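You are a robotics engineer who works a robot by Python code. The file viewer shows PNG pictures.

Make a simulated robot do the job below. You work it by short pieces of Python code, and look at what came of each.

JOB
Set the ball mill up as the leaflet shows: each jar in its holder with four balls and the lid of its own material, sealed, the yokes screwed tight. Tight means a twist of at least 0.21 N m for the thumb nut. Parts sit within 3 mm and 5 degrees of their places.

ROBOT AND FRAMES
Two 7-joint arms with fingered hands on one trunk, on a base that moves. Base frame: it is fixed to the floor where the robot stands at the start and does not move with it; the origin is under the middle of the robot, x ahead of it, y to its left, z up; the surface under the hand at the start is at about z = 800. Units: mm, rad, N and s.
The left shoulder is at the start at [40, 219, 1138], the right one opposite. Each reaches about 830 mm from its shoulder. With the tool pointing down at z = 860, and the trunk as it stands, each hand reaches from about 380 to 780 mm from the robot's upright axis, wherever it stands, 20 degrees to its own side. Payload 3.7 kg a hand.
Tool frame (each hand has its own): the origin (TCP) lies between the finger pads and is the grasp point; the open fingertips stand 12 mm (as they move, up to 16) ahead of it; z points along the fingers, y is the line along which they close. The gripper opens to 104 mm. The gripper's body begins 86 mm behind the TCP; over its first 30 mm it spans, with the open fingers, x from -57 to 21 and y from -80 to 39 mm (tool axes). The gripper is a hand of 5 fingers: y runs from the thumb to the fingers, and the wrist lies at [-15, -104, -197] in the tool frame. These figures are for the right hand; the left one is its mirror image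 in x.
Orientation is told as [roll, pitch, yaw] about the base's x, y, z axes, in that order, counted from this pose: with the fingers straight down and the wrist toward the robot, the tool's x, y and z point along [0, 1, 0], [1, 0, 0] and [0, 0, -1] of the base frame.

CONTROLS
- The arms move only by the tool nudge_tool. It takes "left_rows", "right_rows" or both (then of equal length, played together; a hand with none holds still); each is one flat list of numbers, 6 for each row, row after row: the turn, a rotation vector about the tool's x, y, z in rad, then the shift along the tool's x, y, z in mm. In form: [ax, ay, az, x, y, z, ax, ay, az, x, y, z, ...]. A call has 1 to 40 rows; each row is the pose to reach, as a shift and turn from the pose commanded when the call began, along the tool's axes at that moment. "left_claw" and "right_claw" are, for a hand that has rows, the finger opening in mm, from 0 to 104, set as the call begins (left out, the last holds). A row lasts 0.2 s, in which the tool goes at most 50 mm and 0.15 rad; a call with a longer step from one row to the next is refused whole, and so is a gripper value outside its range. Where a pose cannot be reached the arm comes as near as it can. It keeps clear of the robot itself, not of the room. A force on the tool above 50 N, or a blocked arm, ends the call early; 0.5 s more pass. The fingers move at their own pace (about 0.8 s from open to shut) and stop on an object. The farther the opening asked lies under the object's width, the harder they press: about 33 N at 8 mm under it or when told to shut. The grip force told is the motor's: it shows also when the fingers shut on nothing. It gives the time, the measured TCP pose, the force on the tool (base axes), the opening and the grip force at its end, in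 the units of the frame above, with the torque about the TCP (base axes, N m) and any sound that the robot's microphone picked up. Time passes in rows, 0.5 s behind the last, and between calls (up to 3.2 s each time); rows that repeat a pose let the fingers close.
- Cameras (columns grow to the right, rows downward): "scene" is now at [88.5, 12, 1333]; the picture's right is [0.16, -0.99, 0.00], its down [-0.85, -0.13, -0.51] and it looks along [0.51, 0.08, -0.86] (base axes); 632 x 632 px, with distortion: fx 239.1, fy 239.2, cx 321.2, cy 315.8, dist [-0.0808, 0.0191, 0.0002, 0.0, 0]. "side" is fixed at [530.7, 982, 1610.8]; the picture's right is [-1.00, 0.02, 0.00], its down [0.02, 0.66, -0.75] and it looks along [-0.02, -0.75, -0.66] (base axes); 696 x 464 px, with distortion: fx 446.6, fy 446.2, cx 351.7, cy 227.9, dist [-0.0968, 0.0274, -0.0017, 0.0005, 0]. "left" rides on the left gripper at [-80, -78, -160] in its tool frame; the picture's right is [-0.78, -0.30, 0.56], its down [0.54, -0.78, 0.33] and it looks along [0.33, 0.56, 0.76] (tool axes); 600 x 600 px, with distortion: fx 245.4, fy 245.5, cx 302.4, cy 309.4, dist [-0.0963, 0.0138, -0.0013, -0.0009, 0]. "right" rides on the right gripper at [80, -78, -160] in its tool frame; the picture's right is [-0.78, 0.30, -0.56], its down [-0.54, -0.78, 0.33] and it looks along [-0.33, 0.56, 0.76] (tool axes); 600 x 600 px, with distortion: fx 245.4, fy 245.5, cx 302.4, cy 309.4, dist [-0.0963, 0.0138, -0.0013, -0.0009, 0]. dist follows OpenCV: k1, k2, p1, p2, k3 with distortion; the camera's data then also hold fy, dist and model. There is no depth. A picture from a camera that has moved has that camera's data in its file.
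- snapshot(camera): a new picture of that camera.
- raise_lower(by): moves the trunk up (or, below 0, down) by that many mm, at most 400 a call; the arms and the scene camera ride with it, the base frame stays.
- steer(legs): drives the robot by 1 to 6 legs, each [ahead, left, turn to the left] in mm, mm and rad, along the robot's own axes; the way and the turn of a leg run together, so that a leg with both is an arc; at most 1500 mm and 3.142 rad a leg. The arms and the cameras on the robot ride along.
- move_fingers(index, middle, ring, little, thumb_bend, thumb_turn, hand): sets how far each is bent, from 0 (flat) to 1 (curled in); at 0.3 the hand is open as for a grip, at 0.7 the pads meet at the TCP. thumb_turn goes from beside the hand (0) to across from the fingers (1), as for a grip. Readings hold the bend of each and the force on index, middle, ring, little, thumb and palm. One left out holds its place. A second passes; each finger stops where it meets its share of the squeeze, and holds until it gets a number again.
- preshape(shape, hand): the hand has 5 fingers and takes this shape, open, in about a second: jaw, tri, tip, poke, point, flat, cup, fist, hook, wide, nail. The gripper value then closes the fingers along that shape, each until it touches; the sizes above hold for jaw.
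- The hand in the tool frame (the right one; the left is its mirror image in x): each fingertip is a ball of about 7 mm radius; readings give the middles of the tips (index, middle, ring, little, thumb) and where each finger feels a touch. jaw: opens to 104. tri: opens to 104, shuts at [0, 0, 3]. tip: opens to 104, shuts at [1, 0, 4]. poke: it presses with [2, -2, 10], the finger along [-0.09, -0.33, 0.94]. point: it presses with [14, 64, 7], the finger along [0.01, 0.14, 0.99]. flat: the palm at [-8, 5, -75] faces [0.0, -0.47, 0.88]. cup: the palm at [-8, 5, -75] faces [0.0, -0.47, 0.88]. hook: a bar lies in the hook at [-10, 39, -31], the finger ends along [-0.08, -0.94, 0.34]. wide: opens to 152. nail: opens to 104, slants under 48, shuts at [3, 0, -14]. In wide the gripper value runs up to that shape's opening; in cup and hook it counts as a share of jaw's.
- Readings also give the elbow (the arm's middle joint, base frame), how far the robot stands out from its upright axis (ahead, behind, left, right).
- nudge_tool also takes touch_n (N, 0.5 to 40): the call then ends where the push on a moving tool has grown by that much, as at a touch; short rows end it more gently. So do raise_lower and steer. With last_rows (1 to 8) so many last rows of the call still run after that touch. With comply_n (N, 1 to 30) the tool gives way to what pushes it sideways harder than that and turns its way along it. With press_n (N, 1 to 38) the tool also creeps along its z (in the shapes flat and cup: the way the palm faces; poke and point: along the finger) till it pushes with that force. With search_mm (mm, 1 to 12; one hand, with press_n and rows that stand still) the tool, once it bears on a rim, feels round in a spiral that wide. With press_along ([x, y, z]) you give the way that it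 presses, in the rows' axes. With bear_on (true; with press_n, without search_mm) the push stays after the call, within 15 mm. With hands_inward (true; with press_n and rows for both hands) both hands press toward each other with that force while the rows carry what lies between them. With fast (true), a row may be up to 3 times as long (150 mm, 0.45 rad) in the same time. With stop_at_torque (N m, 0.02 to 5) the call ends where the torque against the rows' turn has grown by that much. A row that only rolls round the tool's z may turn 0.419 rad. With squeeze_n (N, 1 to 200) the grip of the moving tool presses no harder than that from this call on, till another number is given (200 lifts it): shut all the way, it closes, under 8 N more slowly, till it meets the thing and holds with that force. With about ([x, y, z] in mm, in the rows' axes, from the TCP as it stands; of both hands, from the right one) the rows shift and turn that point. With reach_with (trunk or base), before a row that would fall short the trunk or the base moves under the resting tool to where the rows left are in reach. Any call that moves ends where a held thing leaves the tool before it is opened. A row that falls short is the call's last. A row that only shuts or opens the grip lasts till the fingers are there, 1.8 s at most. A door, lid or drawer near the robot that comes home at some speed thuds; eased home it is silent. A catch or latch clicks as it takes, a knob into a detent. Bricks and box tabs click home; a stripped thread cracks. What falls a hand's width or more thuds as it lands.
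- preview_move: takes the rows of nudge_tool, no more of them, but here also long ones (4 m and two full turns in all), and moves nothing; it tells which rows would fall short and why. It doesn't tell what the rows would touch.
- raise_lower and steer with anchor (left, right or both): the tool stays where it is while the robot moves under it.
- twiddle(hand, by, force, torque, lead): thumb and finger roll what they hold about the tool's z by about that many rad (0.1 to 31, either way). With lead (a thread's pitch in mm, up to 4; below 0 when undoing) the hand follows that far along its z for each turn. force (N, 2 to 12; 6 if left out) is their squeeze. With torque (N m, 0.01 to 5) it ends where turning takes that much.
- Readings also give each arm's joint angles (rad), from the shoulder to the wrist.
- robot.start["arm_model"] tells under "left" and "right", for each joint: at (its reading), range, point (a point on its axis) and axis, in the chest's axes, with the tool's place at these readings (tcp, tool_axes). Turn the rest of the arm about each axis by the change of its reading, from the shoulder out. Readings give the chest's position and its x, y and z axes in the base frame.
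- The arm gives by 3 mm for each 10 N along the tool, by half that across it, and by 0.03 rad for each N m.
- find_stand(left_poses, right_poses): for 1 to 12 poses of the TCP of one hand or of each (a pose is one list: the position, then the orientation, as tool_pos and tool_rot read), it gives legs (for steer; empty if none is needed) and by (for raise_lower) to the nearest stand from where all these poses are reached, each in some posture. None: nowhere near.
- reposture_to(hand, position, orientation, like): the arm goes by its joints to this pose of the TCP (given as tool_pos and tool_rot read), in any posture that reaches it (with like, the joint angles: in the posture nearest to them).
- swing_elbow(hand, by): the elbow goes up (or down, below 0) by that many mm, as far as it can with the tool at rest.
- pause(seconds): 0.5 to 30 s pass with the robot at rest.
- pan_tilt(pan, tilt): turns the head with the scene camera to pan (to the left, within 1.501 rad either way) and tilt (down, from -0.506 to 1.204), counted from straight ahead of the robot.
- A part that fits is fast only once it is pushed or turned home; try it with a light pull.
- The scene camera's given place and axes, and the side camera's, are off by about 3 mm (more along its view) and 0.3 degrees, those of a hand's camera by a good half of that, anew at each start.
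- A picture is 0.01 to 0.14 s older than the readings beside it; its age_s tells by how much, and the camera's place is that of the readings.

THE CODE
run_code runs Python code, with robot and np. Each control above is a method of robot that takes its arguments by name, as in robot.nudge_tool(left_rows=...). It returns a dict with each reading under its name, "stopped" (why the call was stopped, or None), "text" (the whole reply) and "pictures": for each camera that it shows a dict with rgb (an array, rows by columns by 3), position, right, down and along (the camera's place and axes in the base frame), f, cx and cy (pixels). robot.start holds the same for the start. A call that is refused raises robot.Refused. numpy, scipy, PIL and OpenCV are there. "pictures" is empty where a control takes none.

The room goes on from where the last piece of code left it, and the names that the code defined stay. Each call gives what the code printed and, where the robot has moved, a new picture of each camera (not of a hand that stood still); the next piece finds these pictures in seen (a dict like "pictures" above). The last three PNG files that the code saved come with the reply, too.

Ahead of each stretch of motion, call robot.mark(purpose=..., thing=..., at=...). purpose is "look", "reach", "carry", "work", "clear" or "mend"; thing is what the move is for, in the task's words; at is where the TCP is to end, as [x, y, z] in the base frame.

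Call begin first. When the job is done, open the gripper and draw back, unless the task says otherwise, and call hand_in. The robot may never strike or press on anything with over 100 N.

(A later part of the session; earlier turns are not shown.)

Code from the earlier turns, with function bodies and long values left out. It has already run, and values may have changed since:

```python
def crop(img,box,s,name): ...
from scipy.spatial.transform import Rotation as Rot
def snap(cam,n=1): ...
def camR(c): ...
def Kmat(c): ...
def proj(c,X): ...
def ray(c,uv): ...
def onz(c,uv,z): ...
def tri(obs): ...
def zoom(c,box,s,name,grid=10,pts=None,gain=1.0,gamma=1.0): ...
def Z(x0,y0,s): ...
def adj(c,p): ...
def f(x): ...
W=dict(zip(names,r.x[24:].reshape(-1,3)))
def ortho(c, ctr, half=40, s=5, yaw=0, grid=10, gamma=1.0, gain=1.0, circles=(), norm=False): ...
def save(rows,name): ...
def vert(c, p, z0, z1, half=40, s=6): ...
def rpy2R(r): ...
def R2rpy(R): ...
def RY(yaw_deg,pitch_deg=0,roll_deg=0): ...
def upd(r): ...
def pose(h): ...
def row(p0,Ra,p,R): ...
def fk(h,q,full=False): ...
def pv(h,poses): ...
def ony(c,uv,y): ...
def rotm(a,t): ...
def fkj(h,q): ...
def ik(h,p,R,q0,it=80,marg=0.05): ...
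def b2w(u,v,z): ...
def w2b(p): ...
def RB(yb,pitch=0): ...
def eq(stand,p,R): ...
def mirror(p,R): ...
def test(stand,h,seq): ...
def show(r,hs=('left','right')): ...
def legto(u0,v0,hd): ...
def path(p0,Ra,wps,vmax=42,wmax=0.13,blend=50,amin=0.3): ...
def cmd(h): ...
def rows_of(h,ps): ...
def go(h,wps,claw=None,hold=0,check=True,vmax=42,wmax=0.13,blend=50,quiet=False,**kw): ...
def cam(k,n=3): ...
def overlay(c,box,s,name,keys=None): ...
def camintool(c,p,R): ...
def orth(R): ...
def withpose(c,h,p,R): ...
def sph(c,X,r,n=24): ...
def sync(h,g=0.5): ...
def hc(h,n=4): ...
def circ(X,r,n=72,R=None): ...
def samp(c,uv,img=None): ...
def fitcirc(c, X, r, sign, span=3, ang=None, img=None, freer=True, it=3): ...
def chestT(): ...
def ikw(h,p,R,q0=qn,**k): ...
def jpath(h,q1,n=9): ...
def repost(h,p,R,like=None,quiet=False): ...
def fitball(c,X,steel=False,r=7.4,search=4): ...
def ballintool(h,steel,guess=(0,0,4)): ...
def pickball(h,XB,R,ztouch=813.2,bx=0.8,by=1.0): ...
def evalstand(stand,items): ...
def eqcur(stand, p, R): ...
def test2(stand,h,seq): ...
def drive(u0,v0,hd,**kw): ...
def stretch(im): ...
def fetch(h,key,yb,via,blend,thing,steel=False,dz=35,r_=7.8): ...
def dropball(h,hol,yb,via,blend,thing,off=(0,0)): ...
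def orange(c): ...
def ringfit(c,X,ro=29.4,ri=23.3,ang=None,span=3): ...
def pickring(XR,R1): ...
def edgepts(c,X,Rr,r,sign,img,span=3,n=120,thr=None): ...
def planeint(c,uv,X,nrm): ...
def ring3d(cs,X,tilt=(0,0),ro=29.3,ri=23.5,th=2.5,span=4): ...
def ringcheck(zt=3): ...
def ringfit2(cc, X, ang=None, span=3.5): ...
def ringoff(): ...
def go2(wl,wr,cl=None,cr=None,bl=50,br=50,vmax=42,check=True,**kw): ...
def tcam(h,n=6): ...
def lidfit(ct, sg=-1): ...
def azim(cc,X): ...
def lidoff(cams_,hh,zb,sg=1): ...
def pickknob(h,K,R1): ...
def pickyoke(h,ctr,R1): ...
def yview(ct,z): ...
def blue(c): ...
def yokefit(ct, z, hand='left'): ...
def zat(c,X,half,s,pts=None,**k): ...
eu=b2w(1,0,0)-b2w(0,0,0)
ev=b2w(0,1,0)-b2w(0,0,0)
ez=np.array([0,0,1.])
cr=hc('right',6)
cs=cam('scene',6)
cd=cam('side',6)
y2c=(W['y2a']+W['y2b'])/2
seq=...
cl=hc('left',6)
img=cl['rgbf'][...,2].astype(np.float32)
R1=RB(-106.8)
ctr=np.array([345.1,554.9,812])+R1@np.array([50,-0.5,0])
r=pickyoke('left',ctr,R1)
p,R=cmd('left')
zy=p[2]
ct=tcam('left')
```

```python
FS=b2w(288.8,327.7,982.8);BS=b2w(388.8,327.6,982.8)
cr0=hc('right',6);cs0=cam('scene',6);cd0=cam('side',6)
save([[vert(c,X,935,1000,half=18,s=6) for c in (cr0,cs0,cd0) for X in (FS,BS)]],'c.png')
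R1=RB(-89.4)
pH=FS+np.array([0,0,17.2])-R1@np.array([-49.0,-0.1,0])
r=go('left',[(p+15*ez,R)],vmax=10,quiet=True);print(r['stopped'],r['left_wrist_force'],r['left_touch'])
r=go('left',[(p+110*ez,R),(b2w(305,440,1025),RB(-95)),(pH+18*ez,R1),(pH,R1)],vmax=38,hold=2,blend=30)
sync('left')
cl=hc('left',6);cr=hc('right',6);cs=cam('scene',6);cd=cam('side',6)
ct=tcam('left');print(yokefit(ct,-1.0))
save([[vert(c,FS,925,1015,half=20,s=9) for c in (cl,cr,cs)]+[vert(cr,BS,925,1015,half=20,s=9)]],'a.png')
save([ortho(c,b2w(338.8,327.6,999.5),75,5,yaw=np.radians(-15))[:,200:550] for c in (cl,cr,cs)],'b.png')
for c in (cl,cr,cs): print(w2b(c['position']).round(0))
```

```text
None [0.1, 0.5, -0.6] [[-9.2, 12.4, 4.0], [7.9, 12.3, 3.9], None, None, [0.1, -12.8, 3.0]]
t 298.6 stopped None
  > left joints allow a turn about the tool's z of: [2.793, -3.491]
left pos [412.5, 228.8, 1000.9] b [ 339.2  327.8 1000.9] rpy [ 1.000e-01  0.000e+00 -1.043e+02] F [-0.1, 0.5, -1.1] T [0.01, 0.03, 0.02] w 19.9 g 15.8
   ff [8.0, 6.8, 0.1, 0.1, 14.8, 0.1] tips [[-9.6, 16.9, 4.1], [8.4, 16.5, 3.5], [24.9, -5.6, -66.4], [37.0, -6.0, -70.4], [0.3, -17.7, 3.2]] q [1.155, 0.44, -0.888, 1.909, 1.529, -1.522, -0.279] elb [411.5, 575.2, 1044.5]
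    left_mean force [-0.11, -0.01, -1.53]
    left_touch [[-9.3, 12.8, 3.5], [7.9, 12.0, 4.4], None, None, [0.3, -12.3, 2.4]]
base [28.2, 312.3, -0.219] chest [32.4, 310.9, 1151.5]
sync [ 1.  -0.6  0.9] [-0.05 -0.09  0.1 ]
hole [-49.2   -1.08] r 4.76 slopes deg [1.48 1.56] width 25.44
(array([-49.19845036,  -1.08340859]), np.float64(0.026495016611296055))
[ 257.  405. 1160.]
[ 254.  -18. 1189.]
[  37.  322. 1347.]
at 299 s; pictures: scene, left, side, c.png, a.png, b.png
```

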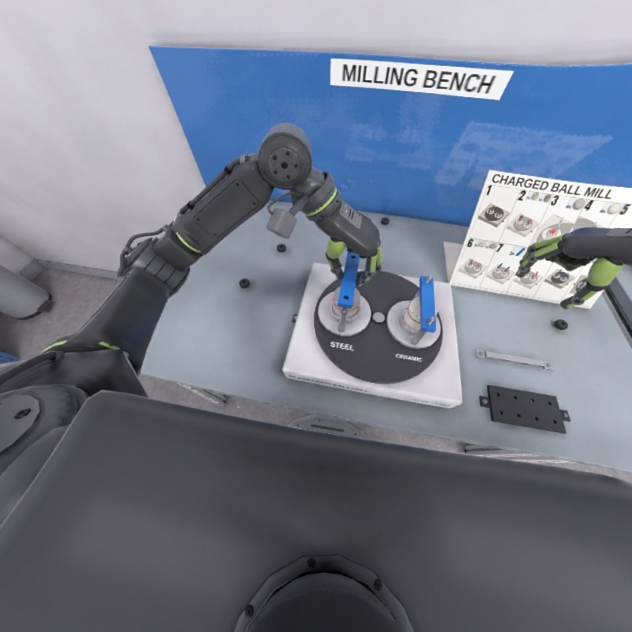

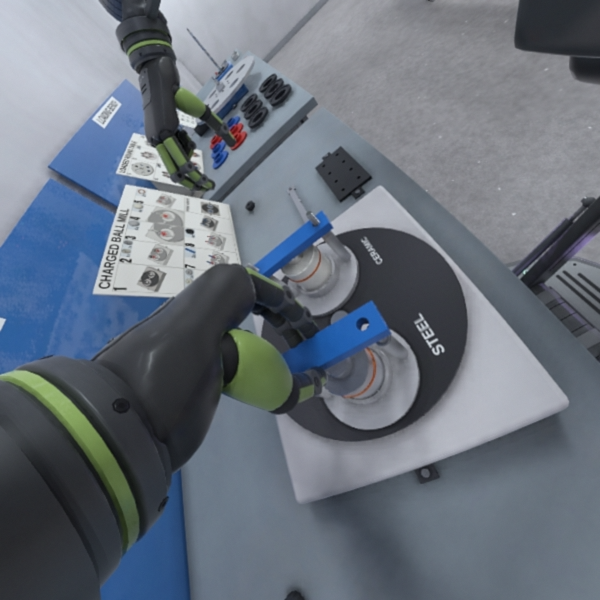

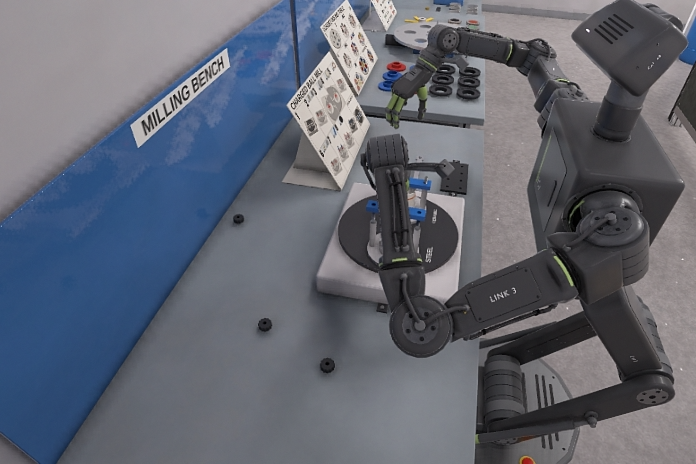

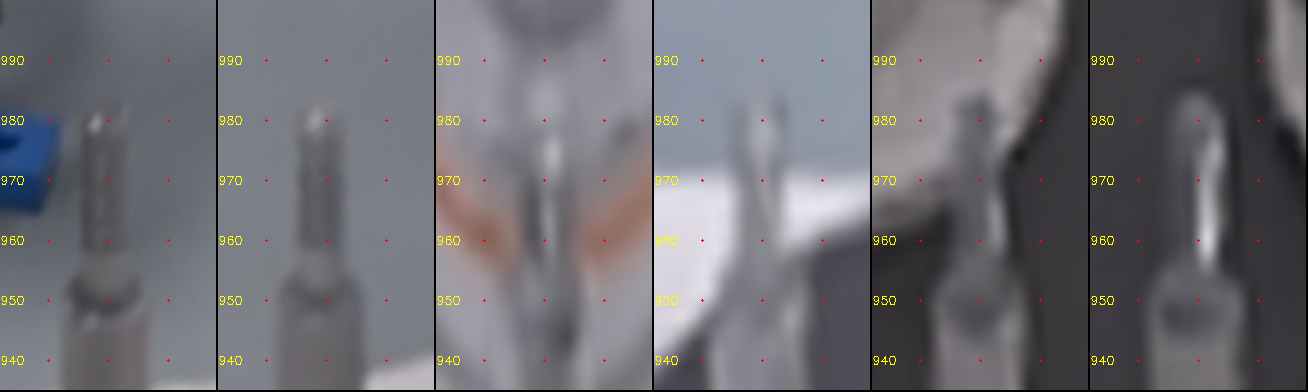

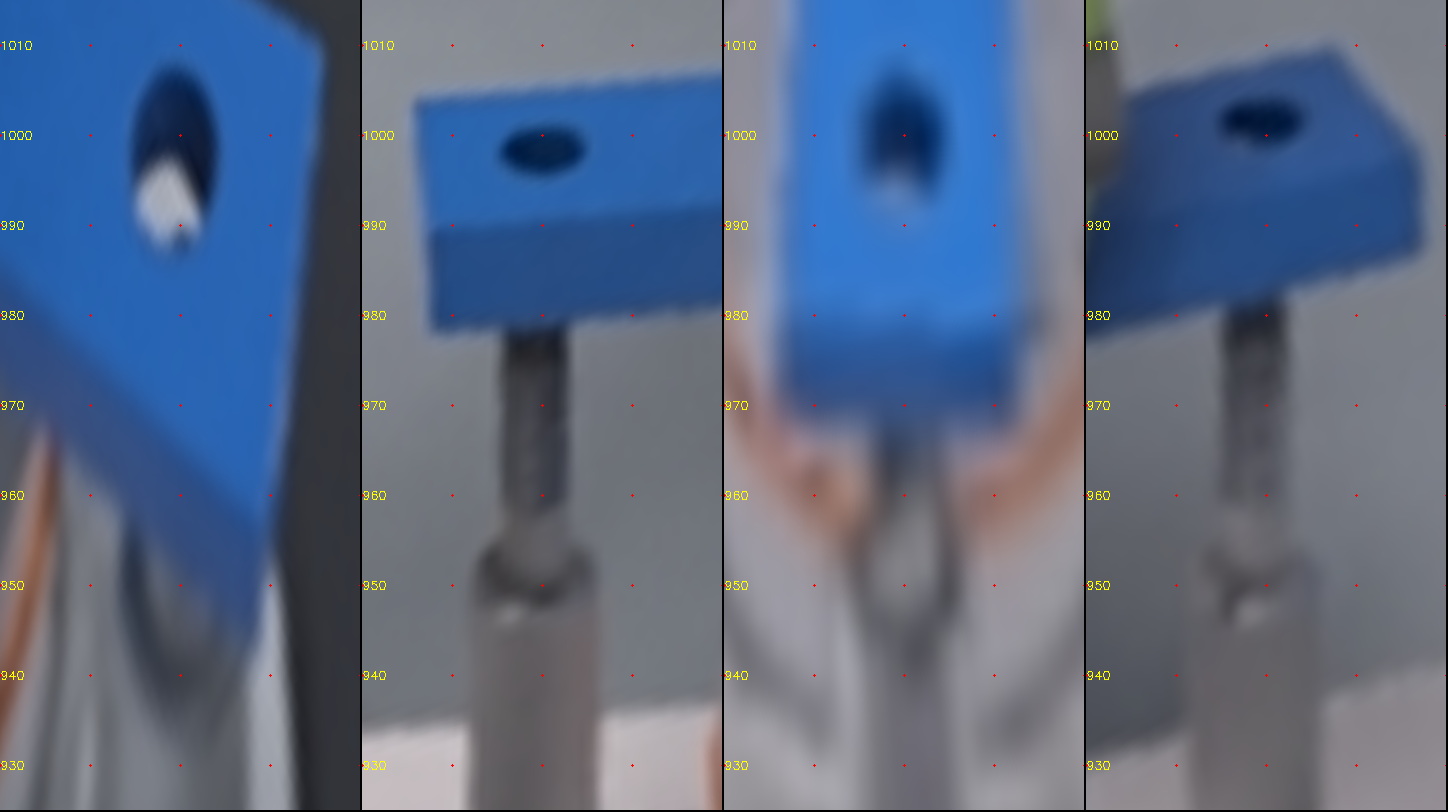

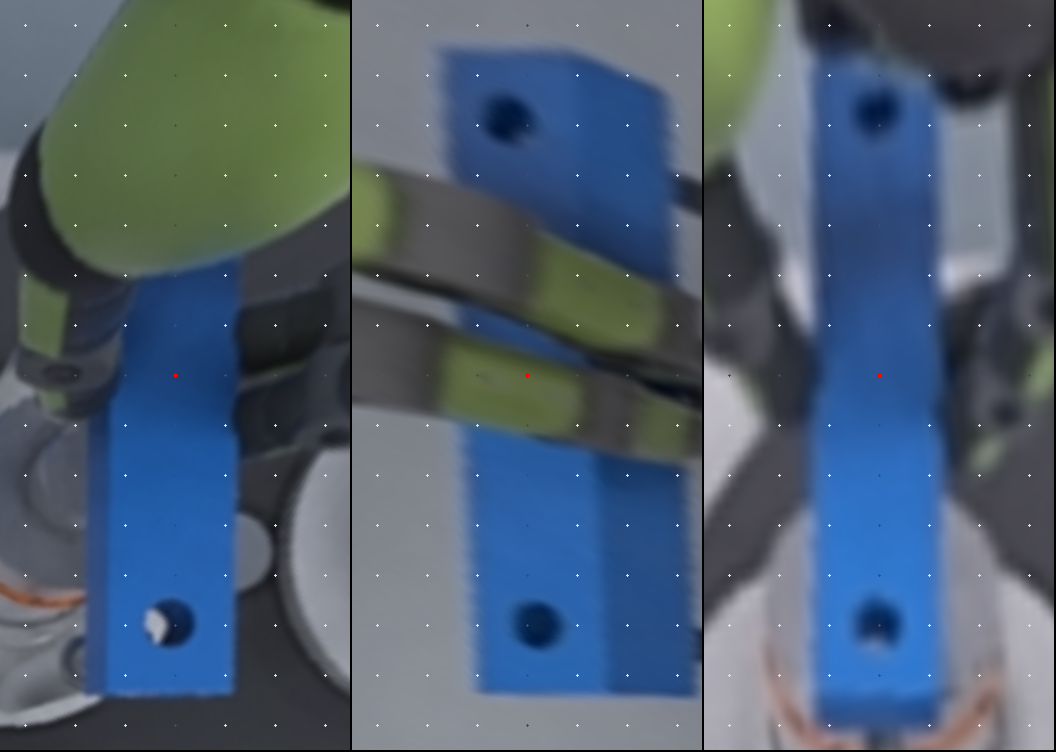

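```python
robot.mark(purpose="carry",thing="second yoke onto the steel jar's studs",at=[float(v) for v in b2w(338.5,327.2,964)])
p,R=cmd('left')
R2=Rot.from_rotvec(ev*np.radians(1.5)).as_matrix()@R
p1=p-0.8*eu-0.6*ev
r=go('left',[(p1-2.5*ez,R2),(p1-41*ez,R2)],vmax=2.5,blend=0.5,touch_n=3)
sync('left');cr=hc('right',6)
save([zat(cr,(FS+BS)/2-25*ez,60,8)],'a.png')
```

```text
t 302.1 stopped stopped in row 15 (left hand): the force on the tool changed by as much as was asked; the commanded pose now lies on the row's line, as far along as the tool got
  > left joints allow a turn about the tool's z of: [2.793, -3.491]
  > stopped in row 15 (left hand): the force on the tool changed by as much as was asked; the commanded pose now lies on the row's line, as far along as the tool got
left pos [411.7, 228.4, 972.6] b [338.6 327.2 972.6] rpy [-1.200e+00 -1.000e-01 -1.043e+02] F [-0.1, 0.7, -0.9] T [0.0, 0.01, 0.01] w 19.9 g 16.0
   ff [8.3, 6.8, 0.0, 0.0, 15.2, 0.0] tips [[-9.6, 16.9, 4.1], [8.4, 16.5, 3.5], [24.9, -5.6, -66.4], [37.0, -6.0, -70.4], [0.3, -17.7, 3.2]] q [1.098, 0.449, -0.911, 1.899, 1.503, -1.489, -0.312] elb [402.8, 578.1, 1029.1]
    left_touch [[-8.6, 13.4, 3.6], [7.2, 12.6, 3.7], None, None, [-0.5, -12.9, 2.4]]
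base [28.2, 312.3, -0.219] chest [32.4, 310.6, 1151.5]
at 302 s; pictures: scene, left, side, a.png
```

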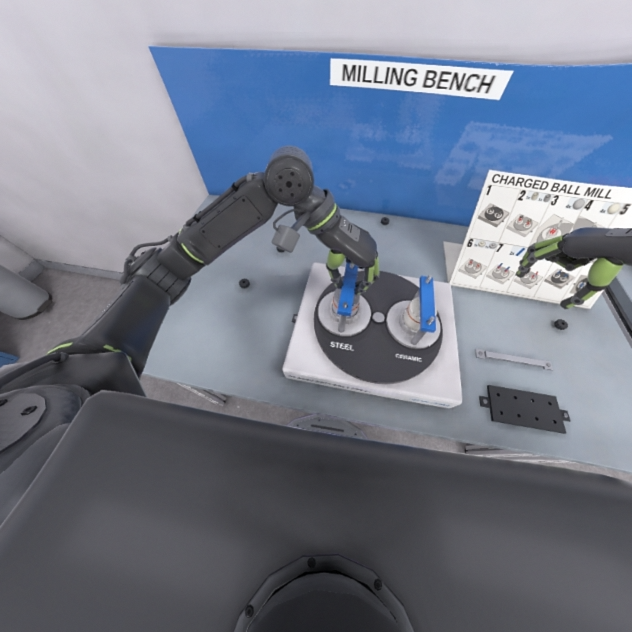

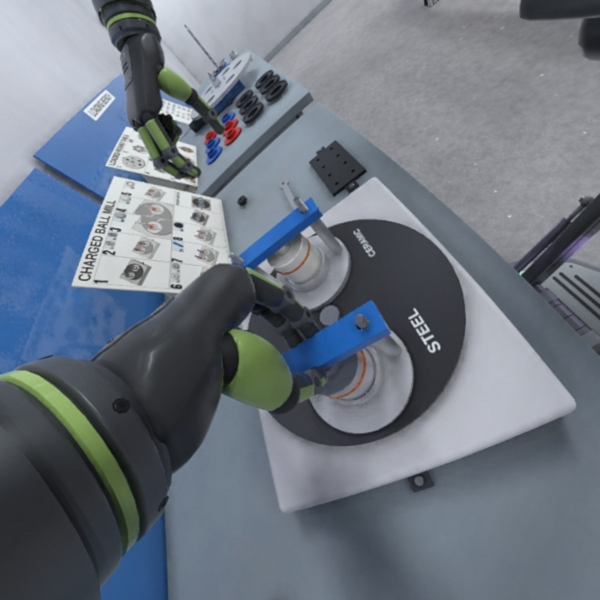

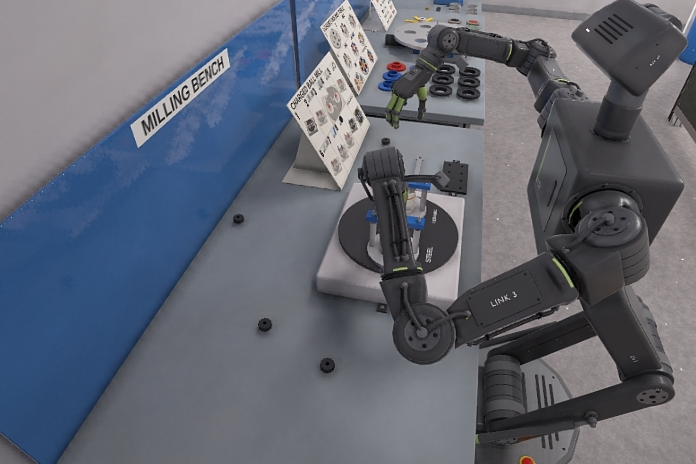

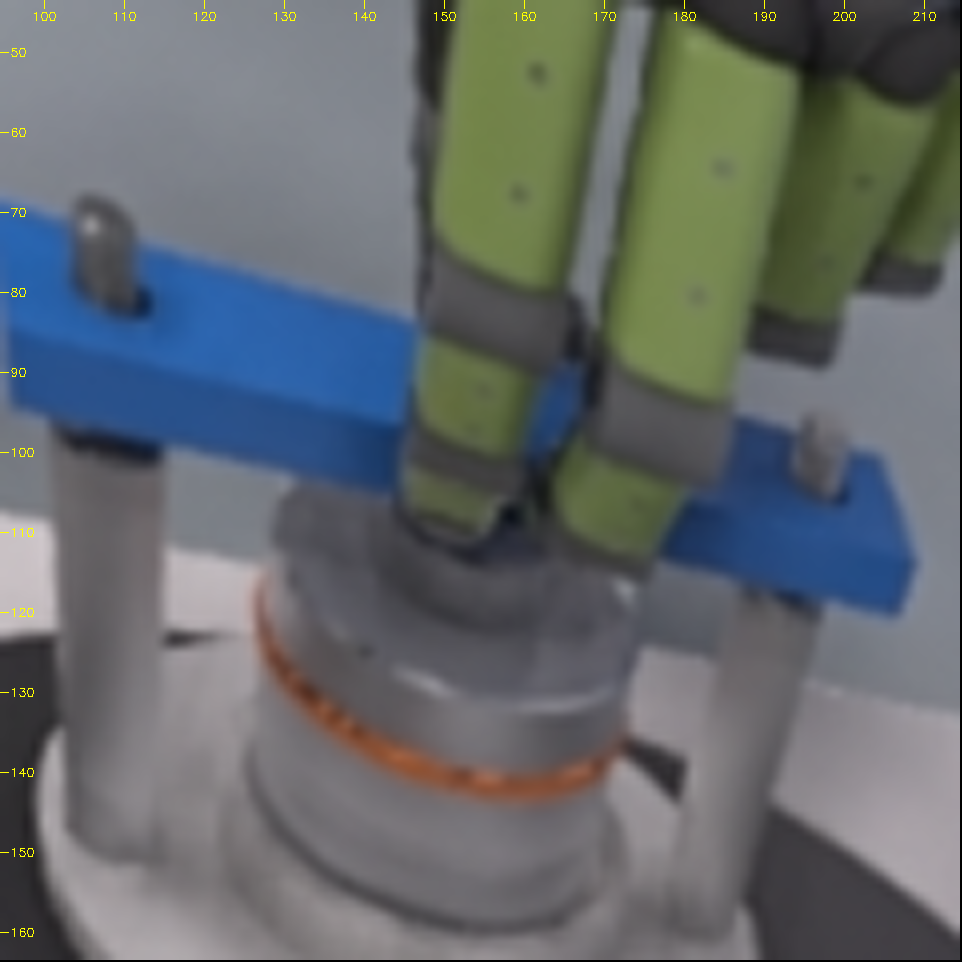

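```python
p,R=cmd('left')
r=go('left',[(p-0.4*eu-14*ez,R)],vmax=2.5,touch_n=4)
sync('left');cr=hc('right',6)
save([zat(cr,(FS+BS)/2-25*ez,66,8)],'a.png')
```

```text
t 304.0 stopped stopped in row 7 (left hand): the force on the tool changed by as much as was asked; the commanded pose now lies on the row's line, as far along as the tool got
  > left joints allow a turn about the tool's z of: [2.793, -3.491]
  > stopped in row 7 (left hand): the force on the tool changed by as much as was asked; the commanded pose now lies on the row's line, as far along as the tool got
left pos [412.5, 228.7, 963.2] b [339.3 327.7 963.2] rpy [  -1.2   -0.2 -104.3] F [-2.7, 0.5, 1.0] T [0.0, 0.01, 0.02] w 19.9 g 16.5
   ff [8.4, 6.8, 0.0, 0.1, 15.6, 0.0] tips [[-9.6, 16.9, 4.1], [8.4, 16.5, 3.5], [24.9, -5.6, -66.4], [37.0, -6.0, -70.4], [0.3, -17.7, 3.2]] q [1.08, 0.452, -0.918, 1.899, 1.492, -1.477, -0.328] elb [400.7, 579.4, 1021.0]
    left_touch [[-9.3, 11.6, 4.2], [8.4, 13.3, 3.7], None, None, [-0.6, -13.1, 2.0]]
base [28.2, 312.3, -0.219] chest [32.3, 310.9, 1151.2]
at 304 s; pictures: scene, left, side, a.png
```

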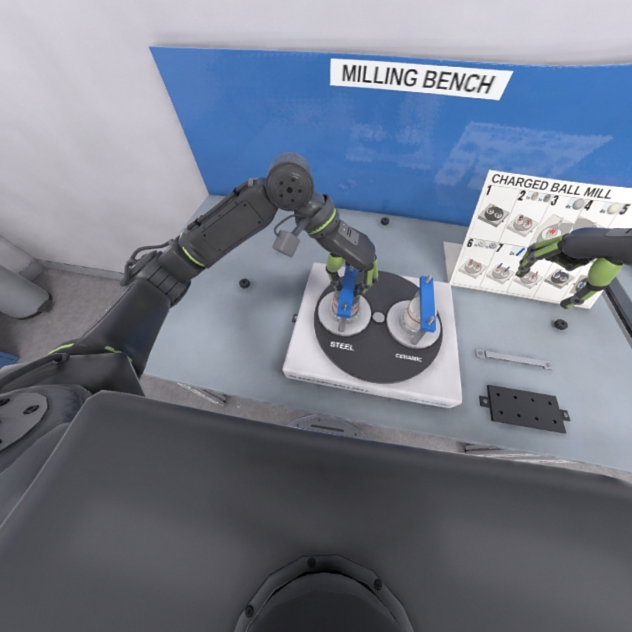

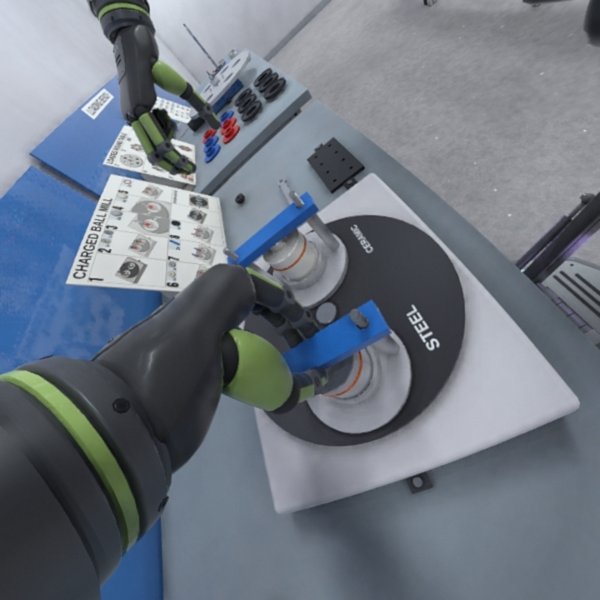

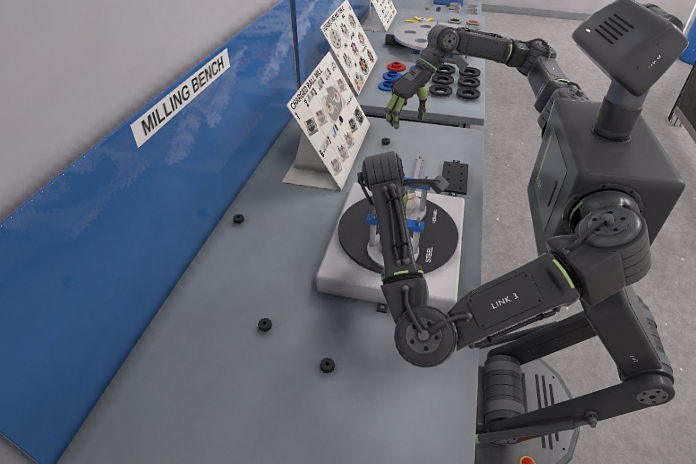

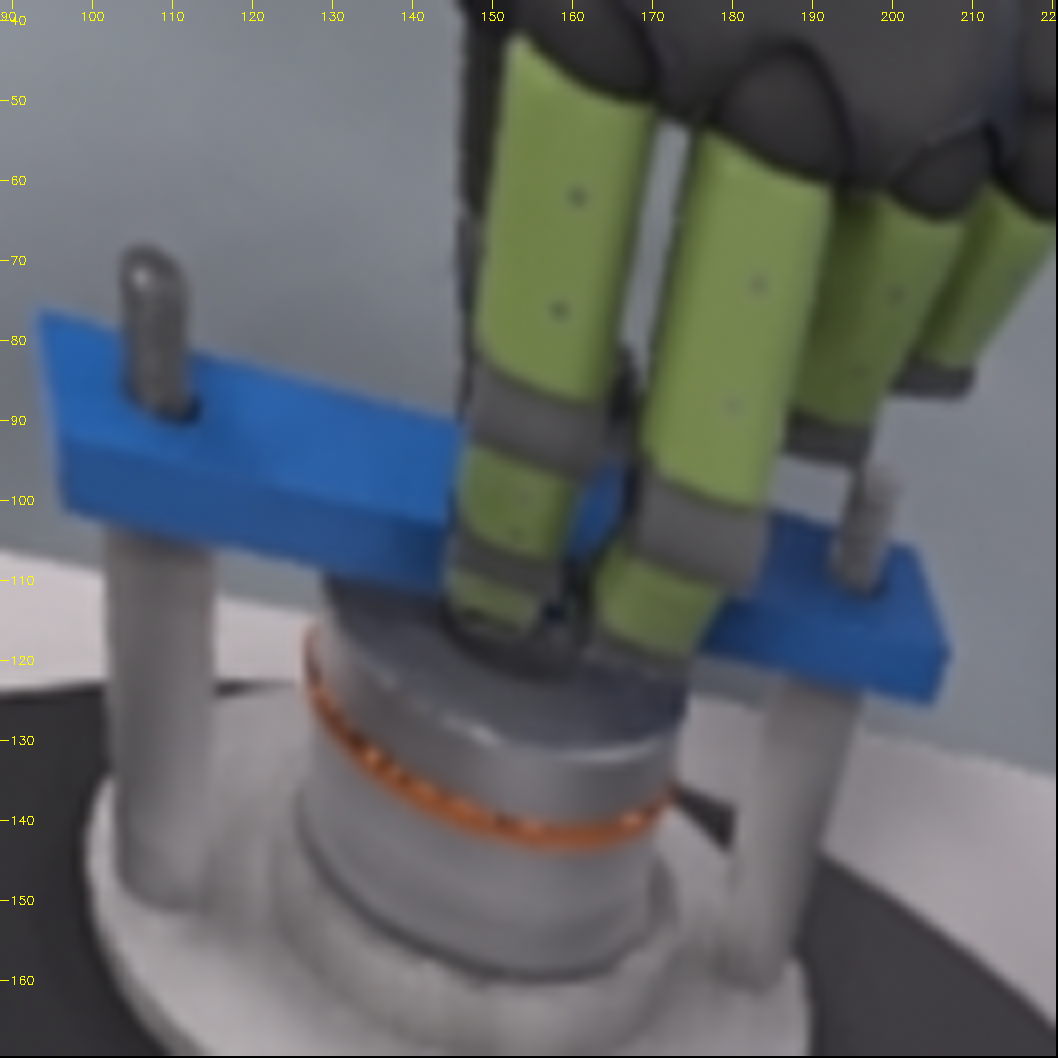

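```python
cl=hc('left',8);cr=hc('right',8);cs=cam('scene',6);cd=cam('side',6)
save([[zat(cr,W['nutD']-8*ez,20,10,gamma=0.6),zat(cd,W['nutC']-8*ez,20,10,gamma=0.6),zat(cs,W['nutC']-8*ez,20,10,gamma=0.6)]],'a.png')
save([zoom(cl,(60,170,240,300),6,None,grid=0)],'b.png')
save([zoom(cs,(450,165,632,305),6,None,grid=0)],'c.png')
for yb in (-90,-70,-50):
    print(yb,pv('left',[(b2w(339,328,1020),RB(-90)),(W['nutC']+100*ez,RB(yb)),(W['nutC']-4*ez,RB(yb)),(b2w(289,328,1030),RB(-90)),(b2w(289,328,970),RB(-90))])['text'][:200])
    print(yb,pv('left',[(b2w(339,328,1020),RB(-90)),(W['nutB']+100*ez,RB(yb)),(W['nutB']-4*ez,RB(yb)),(b2w(389,328,1030),RB(-90)),(b2w(389,328,970),RB(-90))])['text'][:200])
```

```text
-90 every row is in reach
left fingertips at the last pose, as now bent (base frame): [[350.0, 228.0, 967.0], [367.0, 224.0, 966.0], [389.0, 241.0, 1036.0], [401.0, 239.0, 1041.0], [368.0, 260.0, 968.0]]
-90 left hand would fall short: row 2, 3 (row 2: the arm is stretched; short by 21.0 mm and 0.0 rad; another posture of the arm reaches the last pose; with reach_with the robot looks for a place from whic
-70 every row is in reach
left fingertips at the last pose, as now bent (base frame): [[350.0, 228.0, 967.0], [367.0, 224.0, 966.0], [389.0, 241.0, 1036.0], [401.0, 239.0, 1041.0], [368.0, 260.0, 968.0]]
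-70 every row is in reach
left fingertips at the last pose, as now bent (base frame): [[447.0, 203.0, 966.0], [463.0, 198.0, 966.0], [486.0, 215.0, 1036.0], [498.0, 213.0, 1041.0], [465.0, 234.0, 967.0]]
-50 every row is in reach
left fingertips at the last pose, as now bent (base frame): [[350.0, 228.0, 967.0], [367.0, 224.0, 966.0], [389.0, 241.0, 1036.0], [401.0, 239.0, 1041.0], [368.0, 260.0, 968.0]]
-50 every row is in reach
left fingertips at the last pose, as now bent (base frame): [[447.0, 203.0, 966.0], [463.0, 198.0, 966.0], [486.0, 215.0, 1036.0], [498.0, 213.0, 1041.0], [465.0, 234.0, 967.0]]
at 304 s; pictures: scene, side, a.png, b.png, c.png
```

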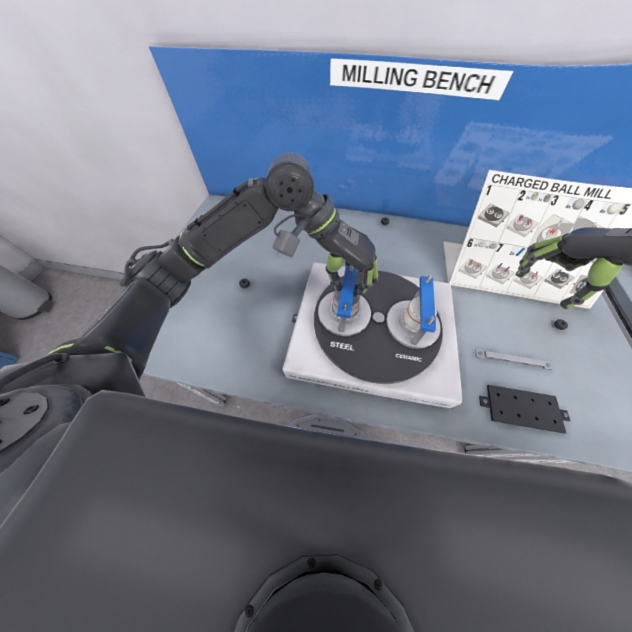

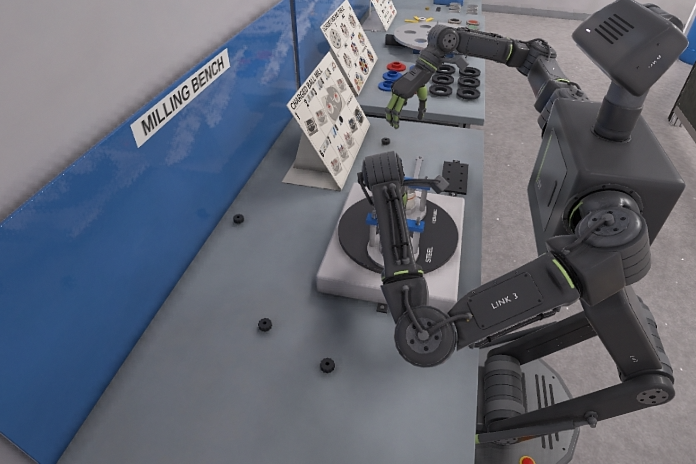

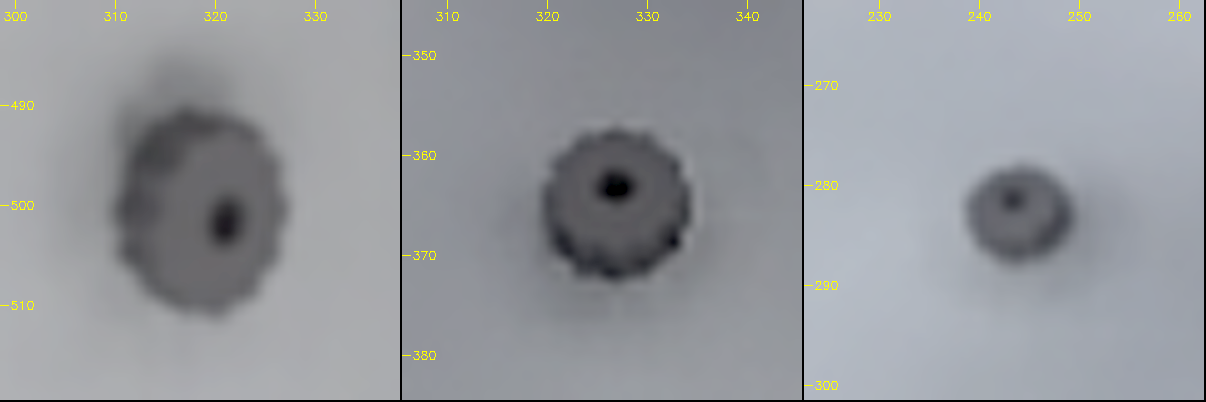

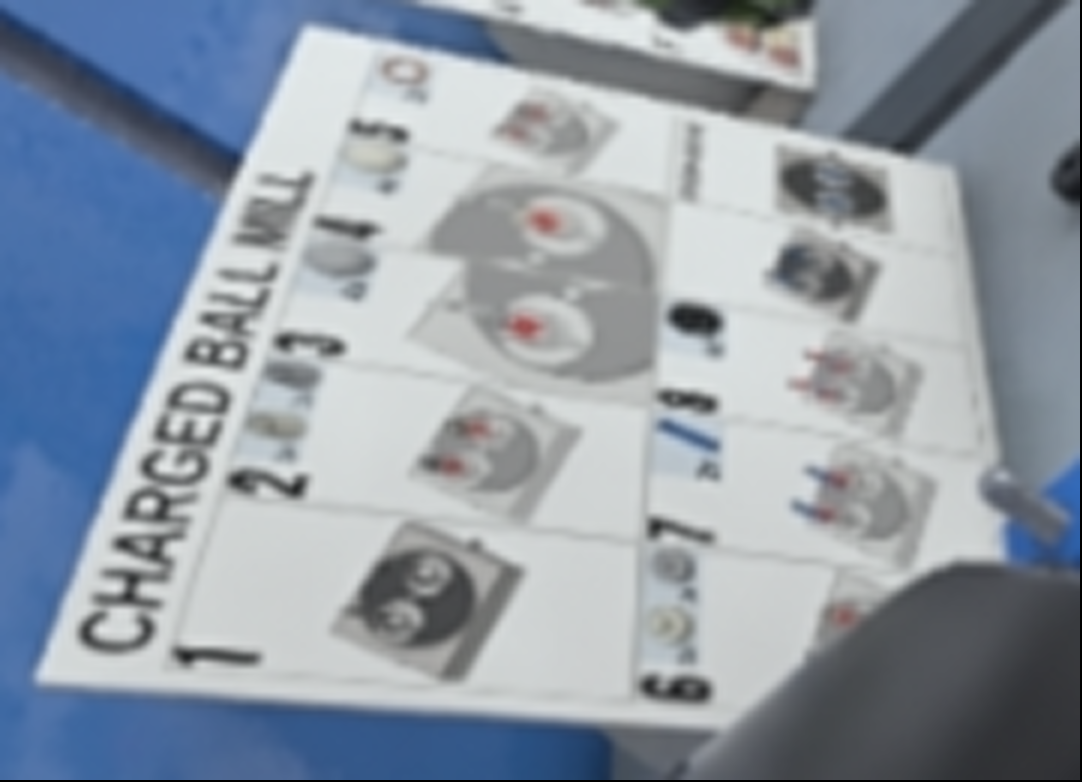

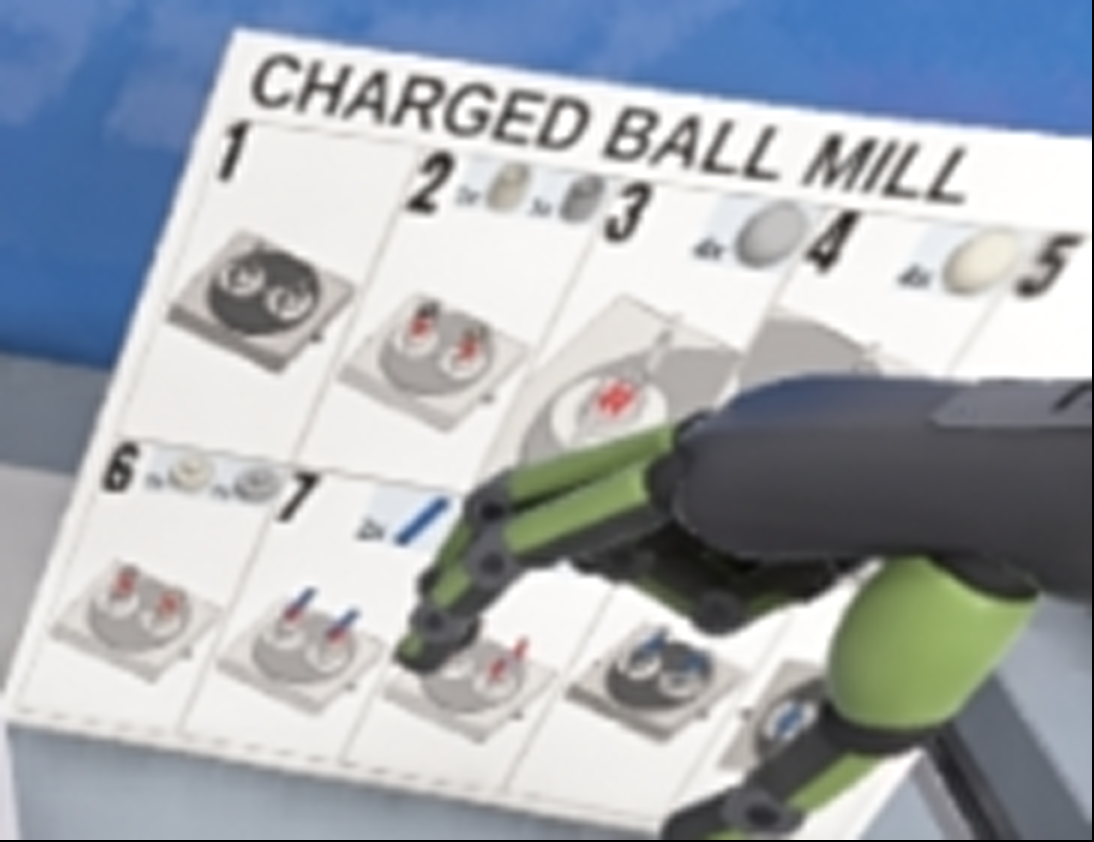

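```python
robot.mark(purpose="clear",thing="yoke on the steel jar",at=[float(v) for v in b2w(339,328,1020)])
p,R=cmd('left')
r=go('left',[(p+0.3*ez,R)],claw=42,hold=1,quiet=True);print(r['stopped'])
robot.mark(purpose="reach",thing="thumb nut",at=[float(v) for v in np.r_[W['nutC'][:2],814]])
R1=RB(-78)
n=W['nutC']
r=go('left',[(p+60*ez,RB(-89.4)),(b2w(370,450,1020),RB(-85)),(np.r_[n[:2],900],R1),(np.r_[n[:2],845],R1)],blend=35,quiet=True);print(r['stopped'])
r=upd(robot.preshape(shape='tip',hand='left'));show(r,('left',))
sync('left')
cl=hc('left',8)
save([ortho(cl,n,30,10,yaw=np.radians(-15),gamma=0.6),vert(cl,n,780,840,half=30,s=10)],'a.png')
```

```text
None
None
t 309.5 stopped None
left pos [565.9, 498.5, 843.8] b [417.6 628.  843.8] rpy [ -0.2   0.2 -93.2] F [0.7, 1.0, -0.1] T [-0.01, 0.0, 0.02] w 95.2 g 0.2
   ff [0.0, 0.0, 0.1, 0.0, 0.1, 0.1] tips [[-0.3, 54.6, 3.4], [8.7, -4.0, -43.2], [24.9, -6.7, -55.2], [35.8, -7.7, -62.0], [-1.3, -59.2, 2.7]] q [0.752, 0.908, -0.644, 1.426, 1.66, -1.435, -1.148] elb [317.2, 720.5, 1010.5]
base [28.2, 312.3, -0.219] chest [31.4, 312.3, 1151.3]
sync [-1.   1.8 -0.7] [ 0.12  0.22 -0.24]
at 310 s; pictures: scene, left, side, a.png
```

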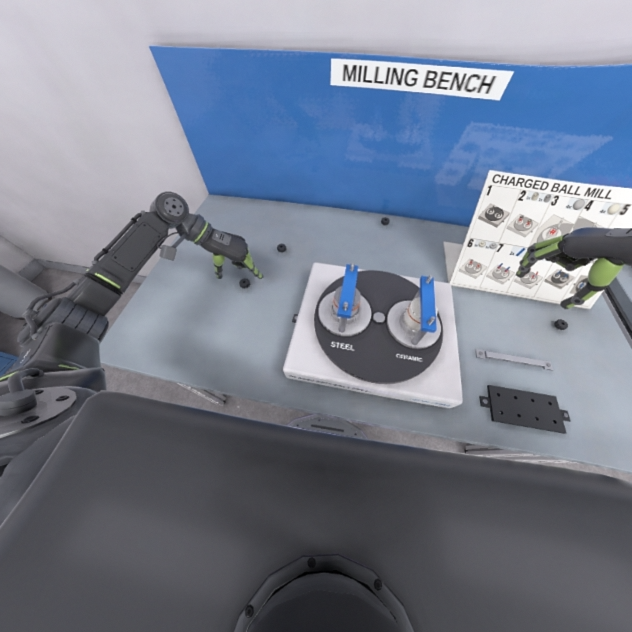

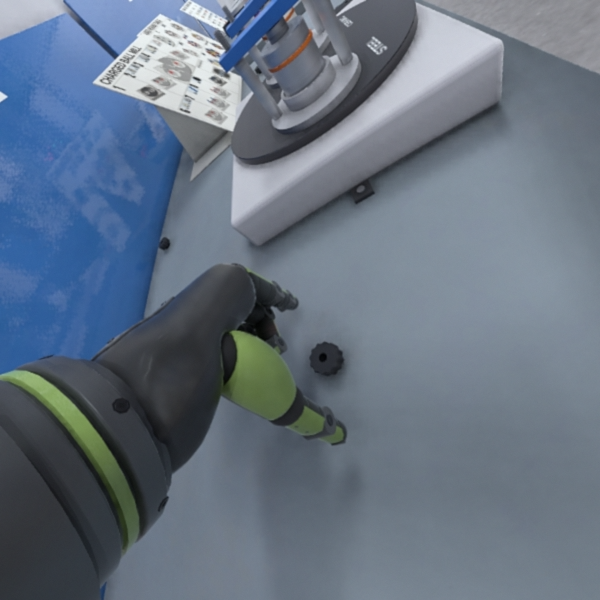

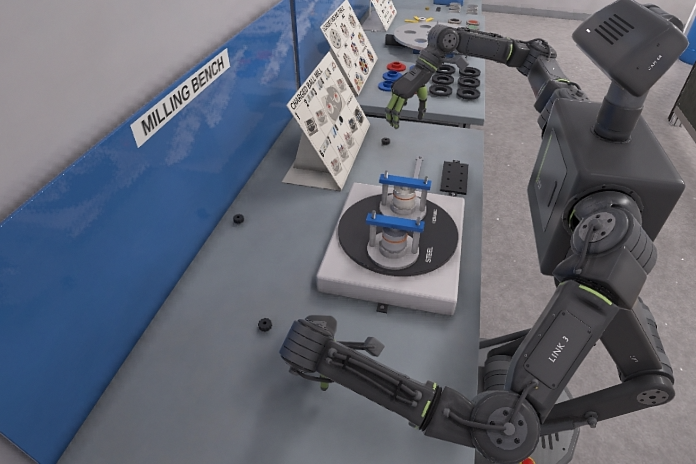

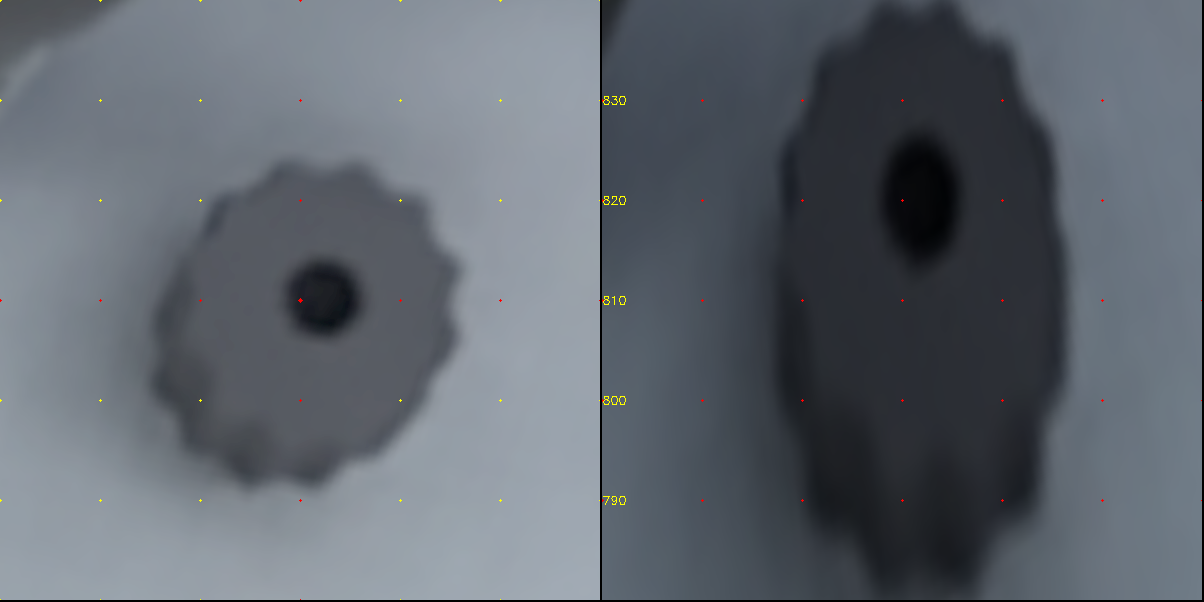

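```python
def nutfit(c,X,r=3.8,srch=6):
    img=c['rgbf'].mean(2).astype(np.float32);best=None
    for dx in np.arange(-srch,srch+.1,0.7):
        for dy in np.arange(-srch,srch+.1,0.7):
            Y=np.array(X,float)+[dx,dy,0]
            v=samp(c,proj(c,circ(Y,2.2,10)),img).mean()-samp(c,proj(c,circ(Y,6,14)),img).mean()
            if best is None or v<best[0]: best=(v,Y)
    o=fitcirc(c,best[1],r,1,span=2,img=img)
    return o[0],round(float(o[1]),2),round(float(o[2]),2)
o=nutfit(cl,W['nutC']);print(o)
ctr=o[0]-R1@np.array([-0.5,-0.5,0])
r=go('left',[(np.r_[ctr[:2],830],R1),(np.r_[ctr[:2],815.2],R1)],vmax=7,claw=38,hold=1,blend=5)
sync('left')
ct=tcam('left',8);p,R=cmd('left');zt=817.8-p[2]
o=nutfit(ct,[0,0,zt]);print('tool y,x',o)
save([ortho(ct,[0,0,zt],35,10,yaw=np.pi/2,gamma=0.6)],'a.png')
```

```text
(array([566.07696432, 494.85309122, 818.00482195]), 3.85, 0.1)
t 311.3 stopped None
  > left joints allow a turn about the tool's z of: [2.094, -3.665]
left pos [565.7, 494.7, 815.0] b [418.4 624.3 815. ] rpy [ -0.2   0.2 -92.7] F [0.3, -0.9, -1.0] T [-0.02, 0.04, -0.02] w 36.1 g 0.0
   ff [0.0, 0.1, 0.1, 0.0, 0.0, 0.0] tips [[-0.3, 26.2, 3.1], [8.3, -4.0, -46.8], [24.9, -6.7, -55.2], [36.0, -7.7, -60.6], [0.1, -27.4, 2.8]] q [0.723, 0.89, -0.679, 1.396, 1.649, -1.372, -1.18] elb [318.2, 716.5, 1005.0]
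base [28.2, 312.3, -0.219] chest [31.4, 312.3, 1151.3]
sync [-0.4  0.6  0.3] [0.14 0.16 0.28]
tool y,x (array([-1.68072767,  0.29220922,  2.4306052 ]), 3.91, 0.1)
at 311 s; pictures: scene, left, side, a.png
```

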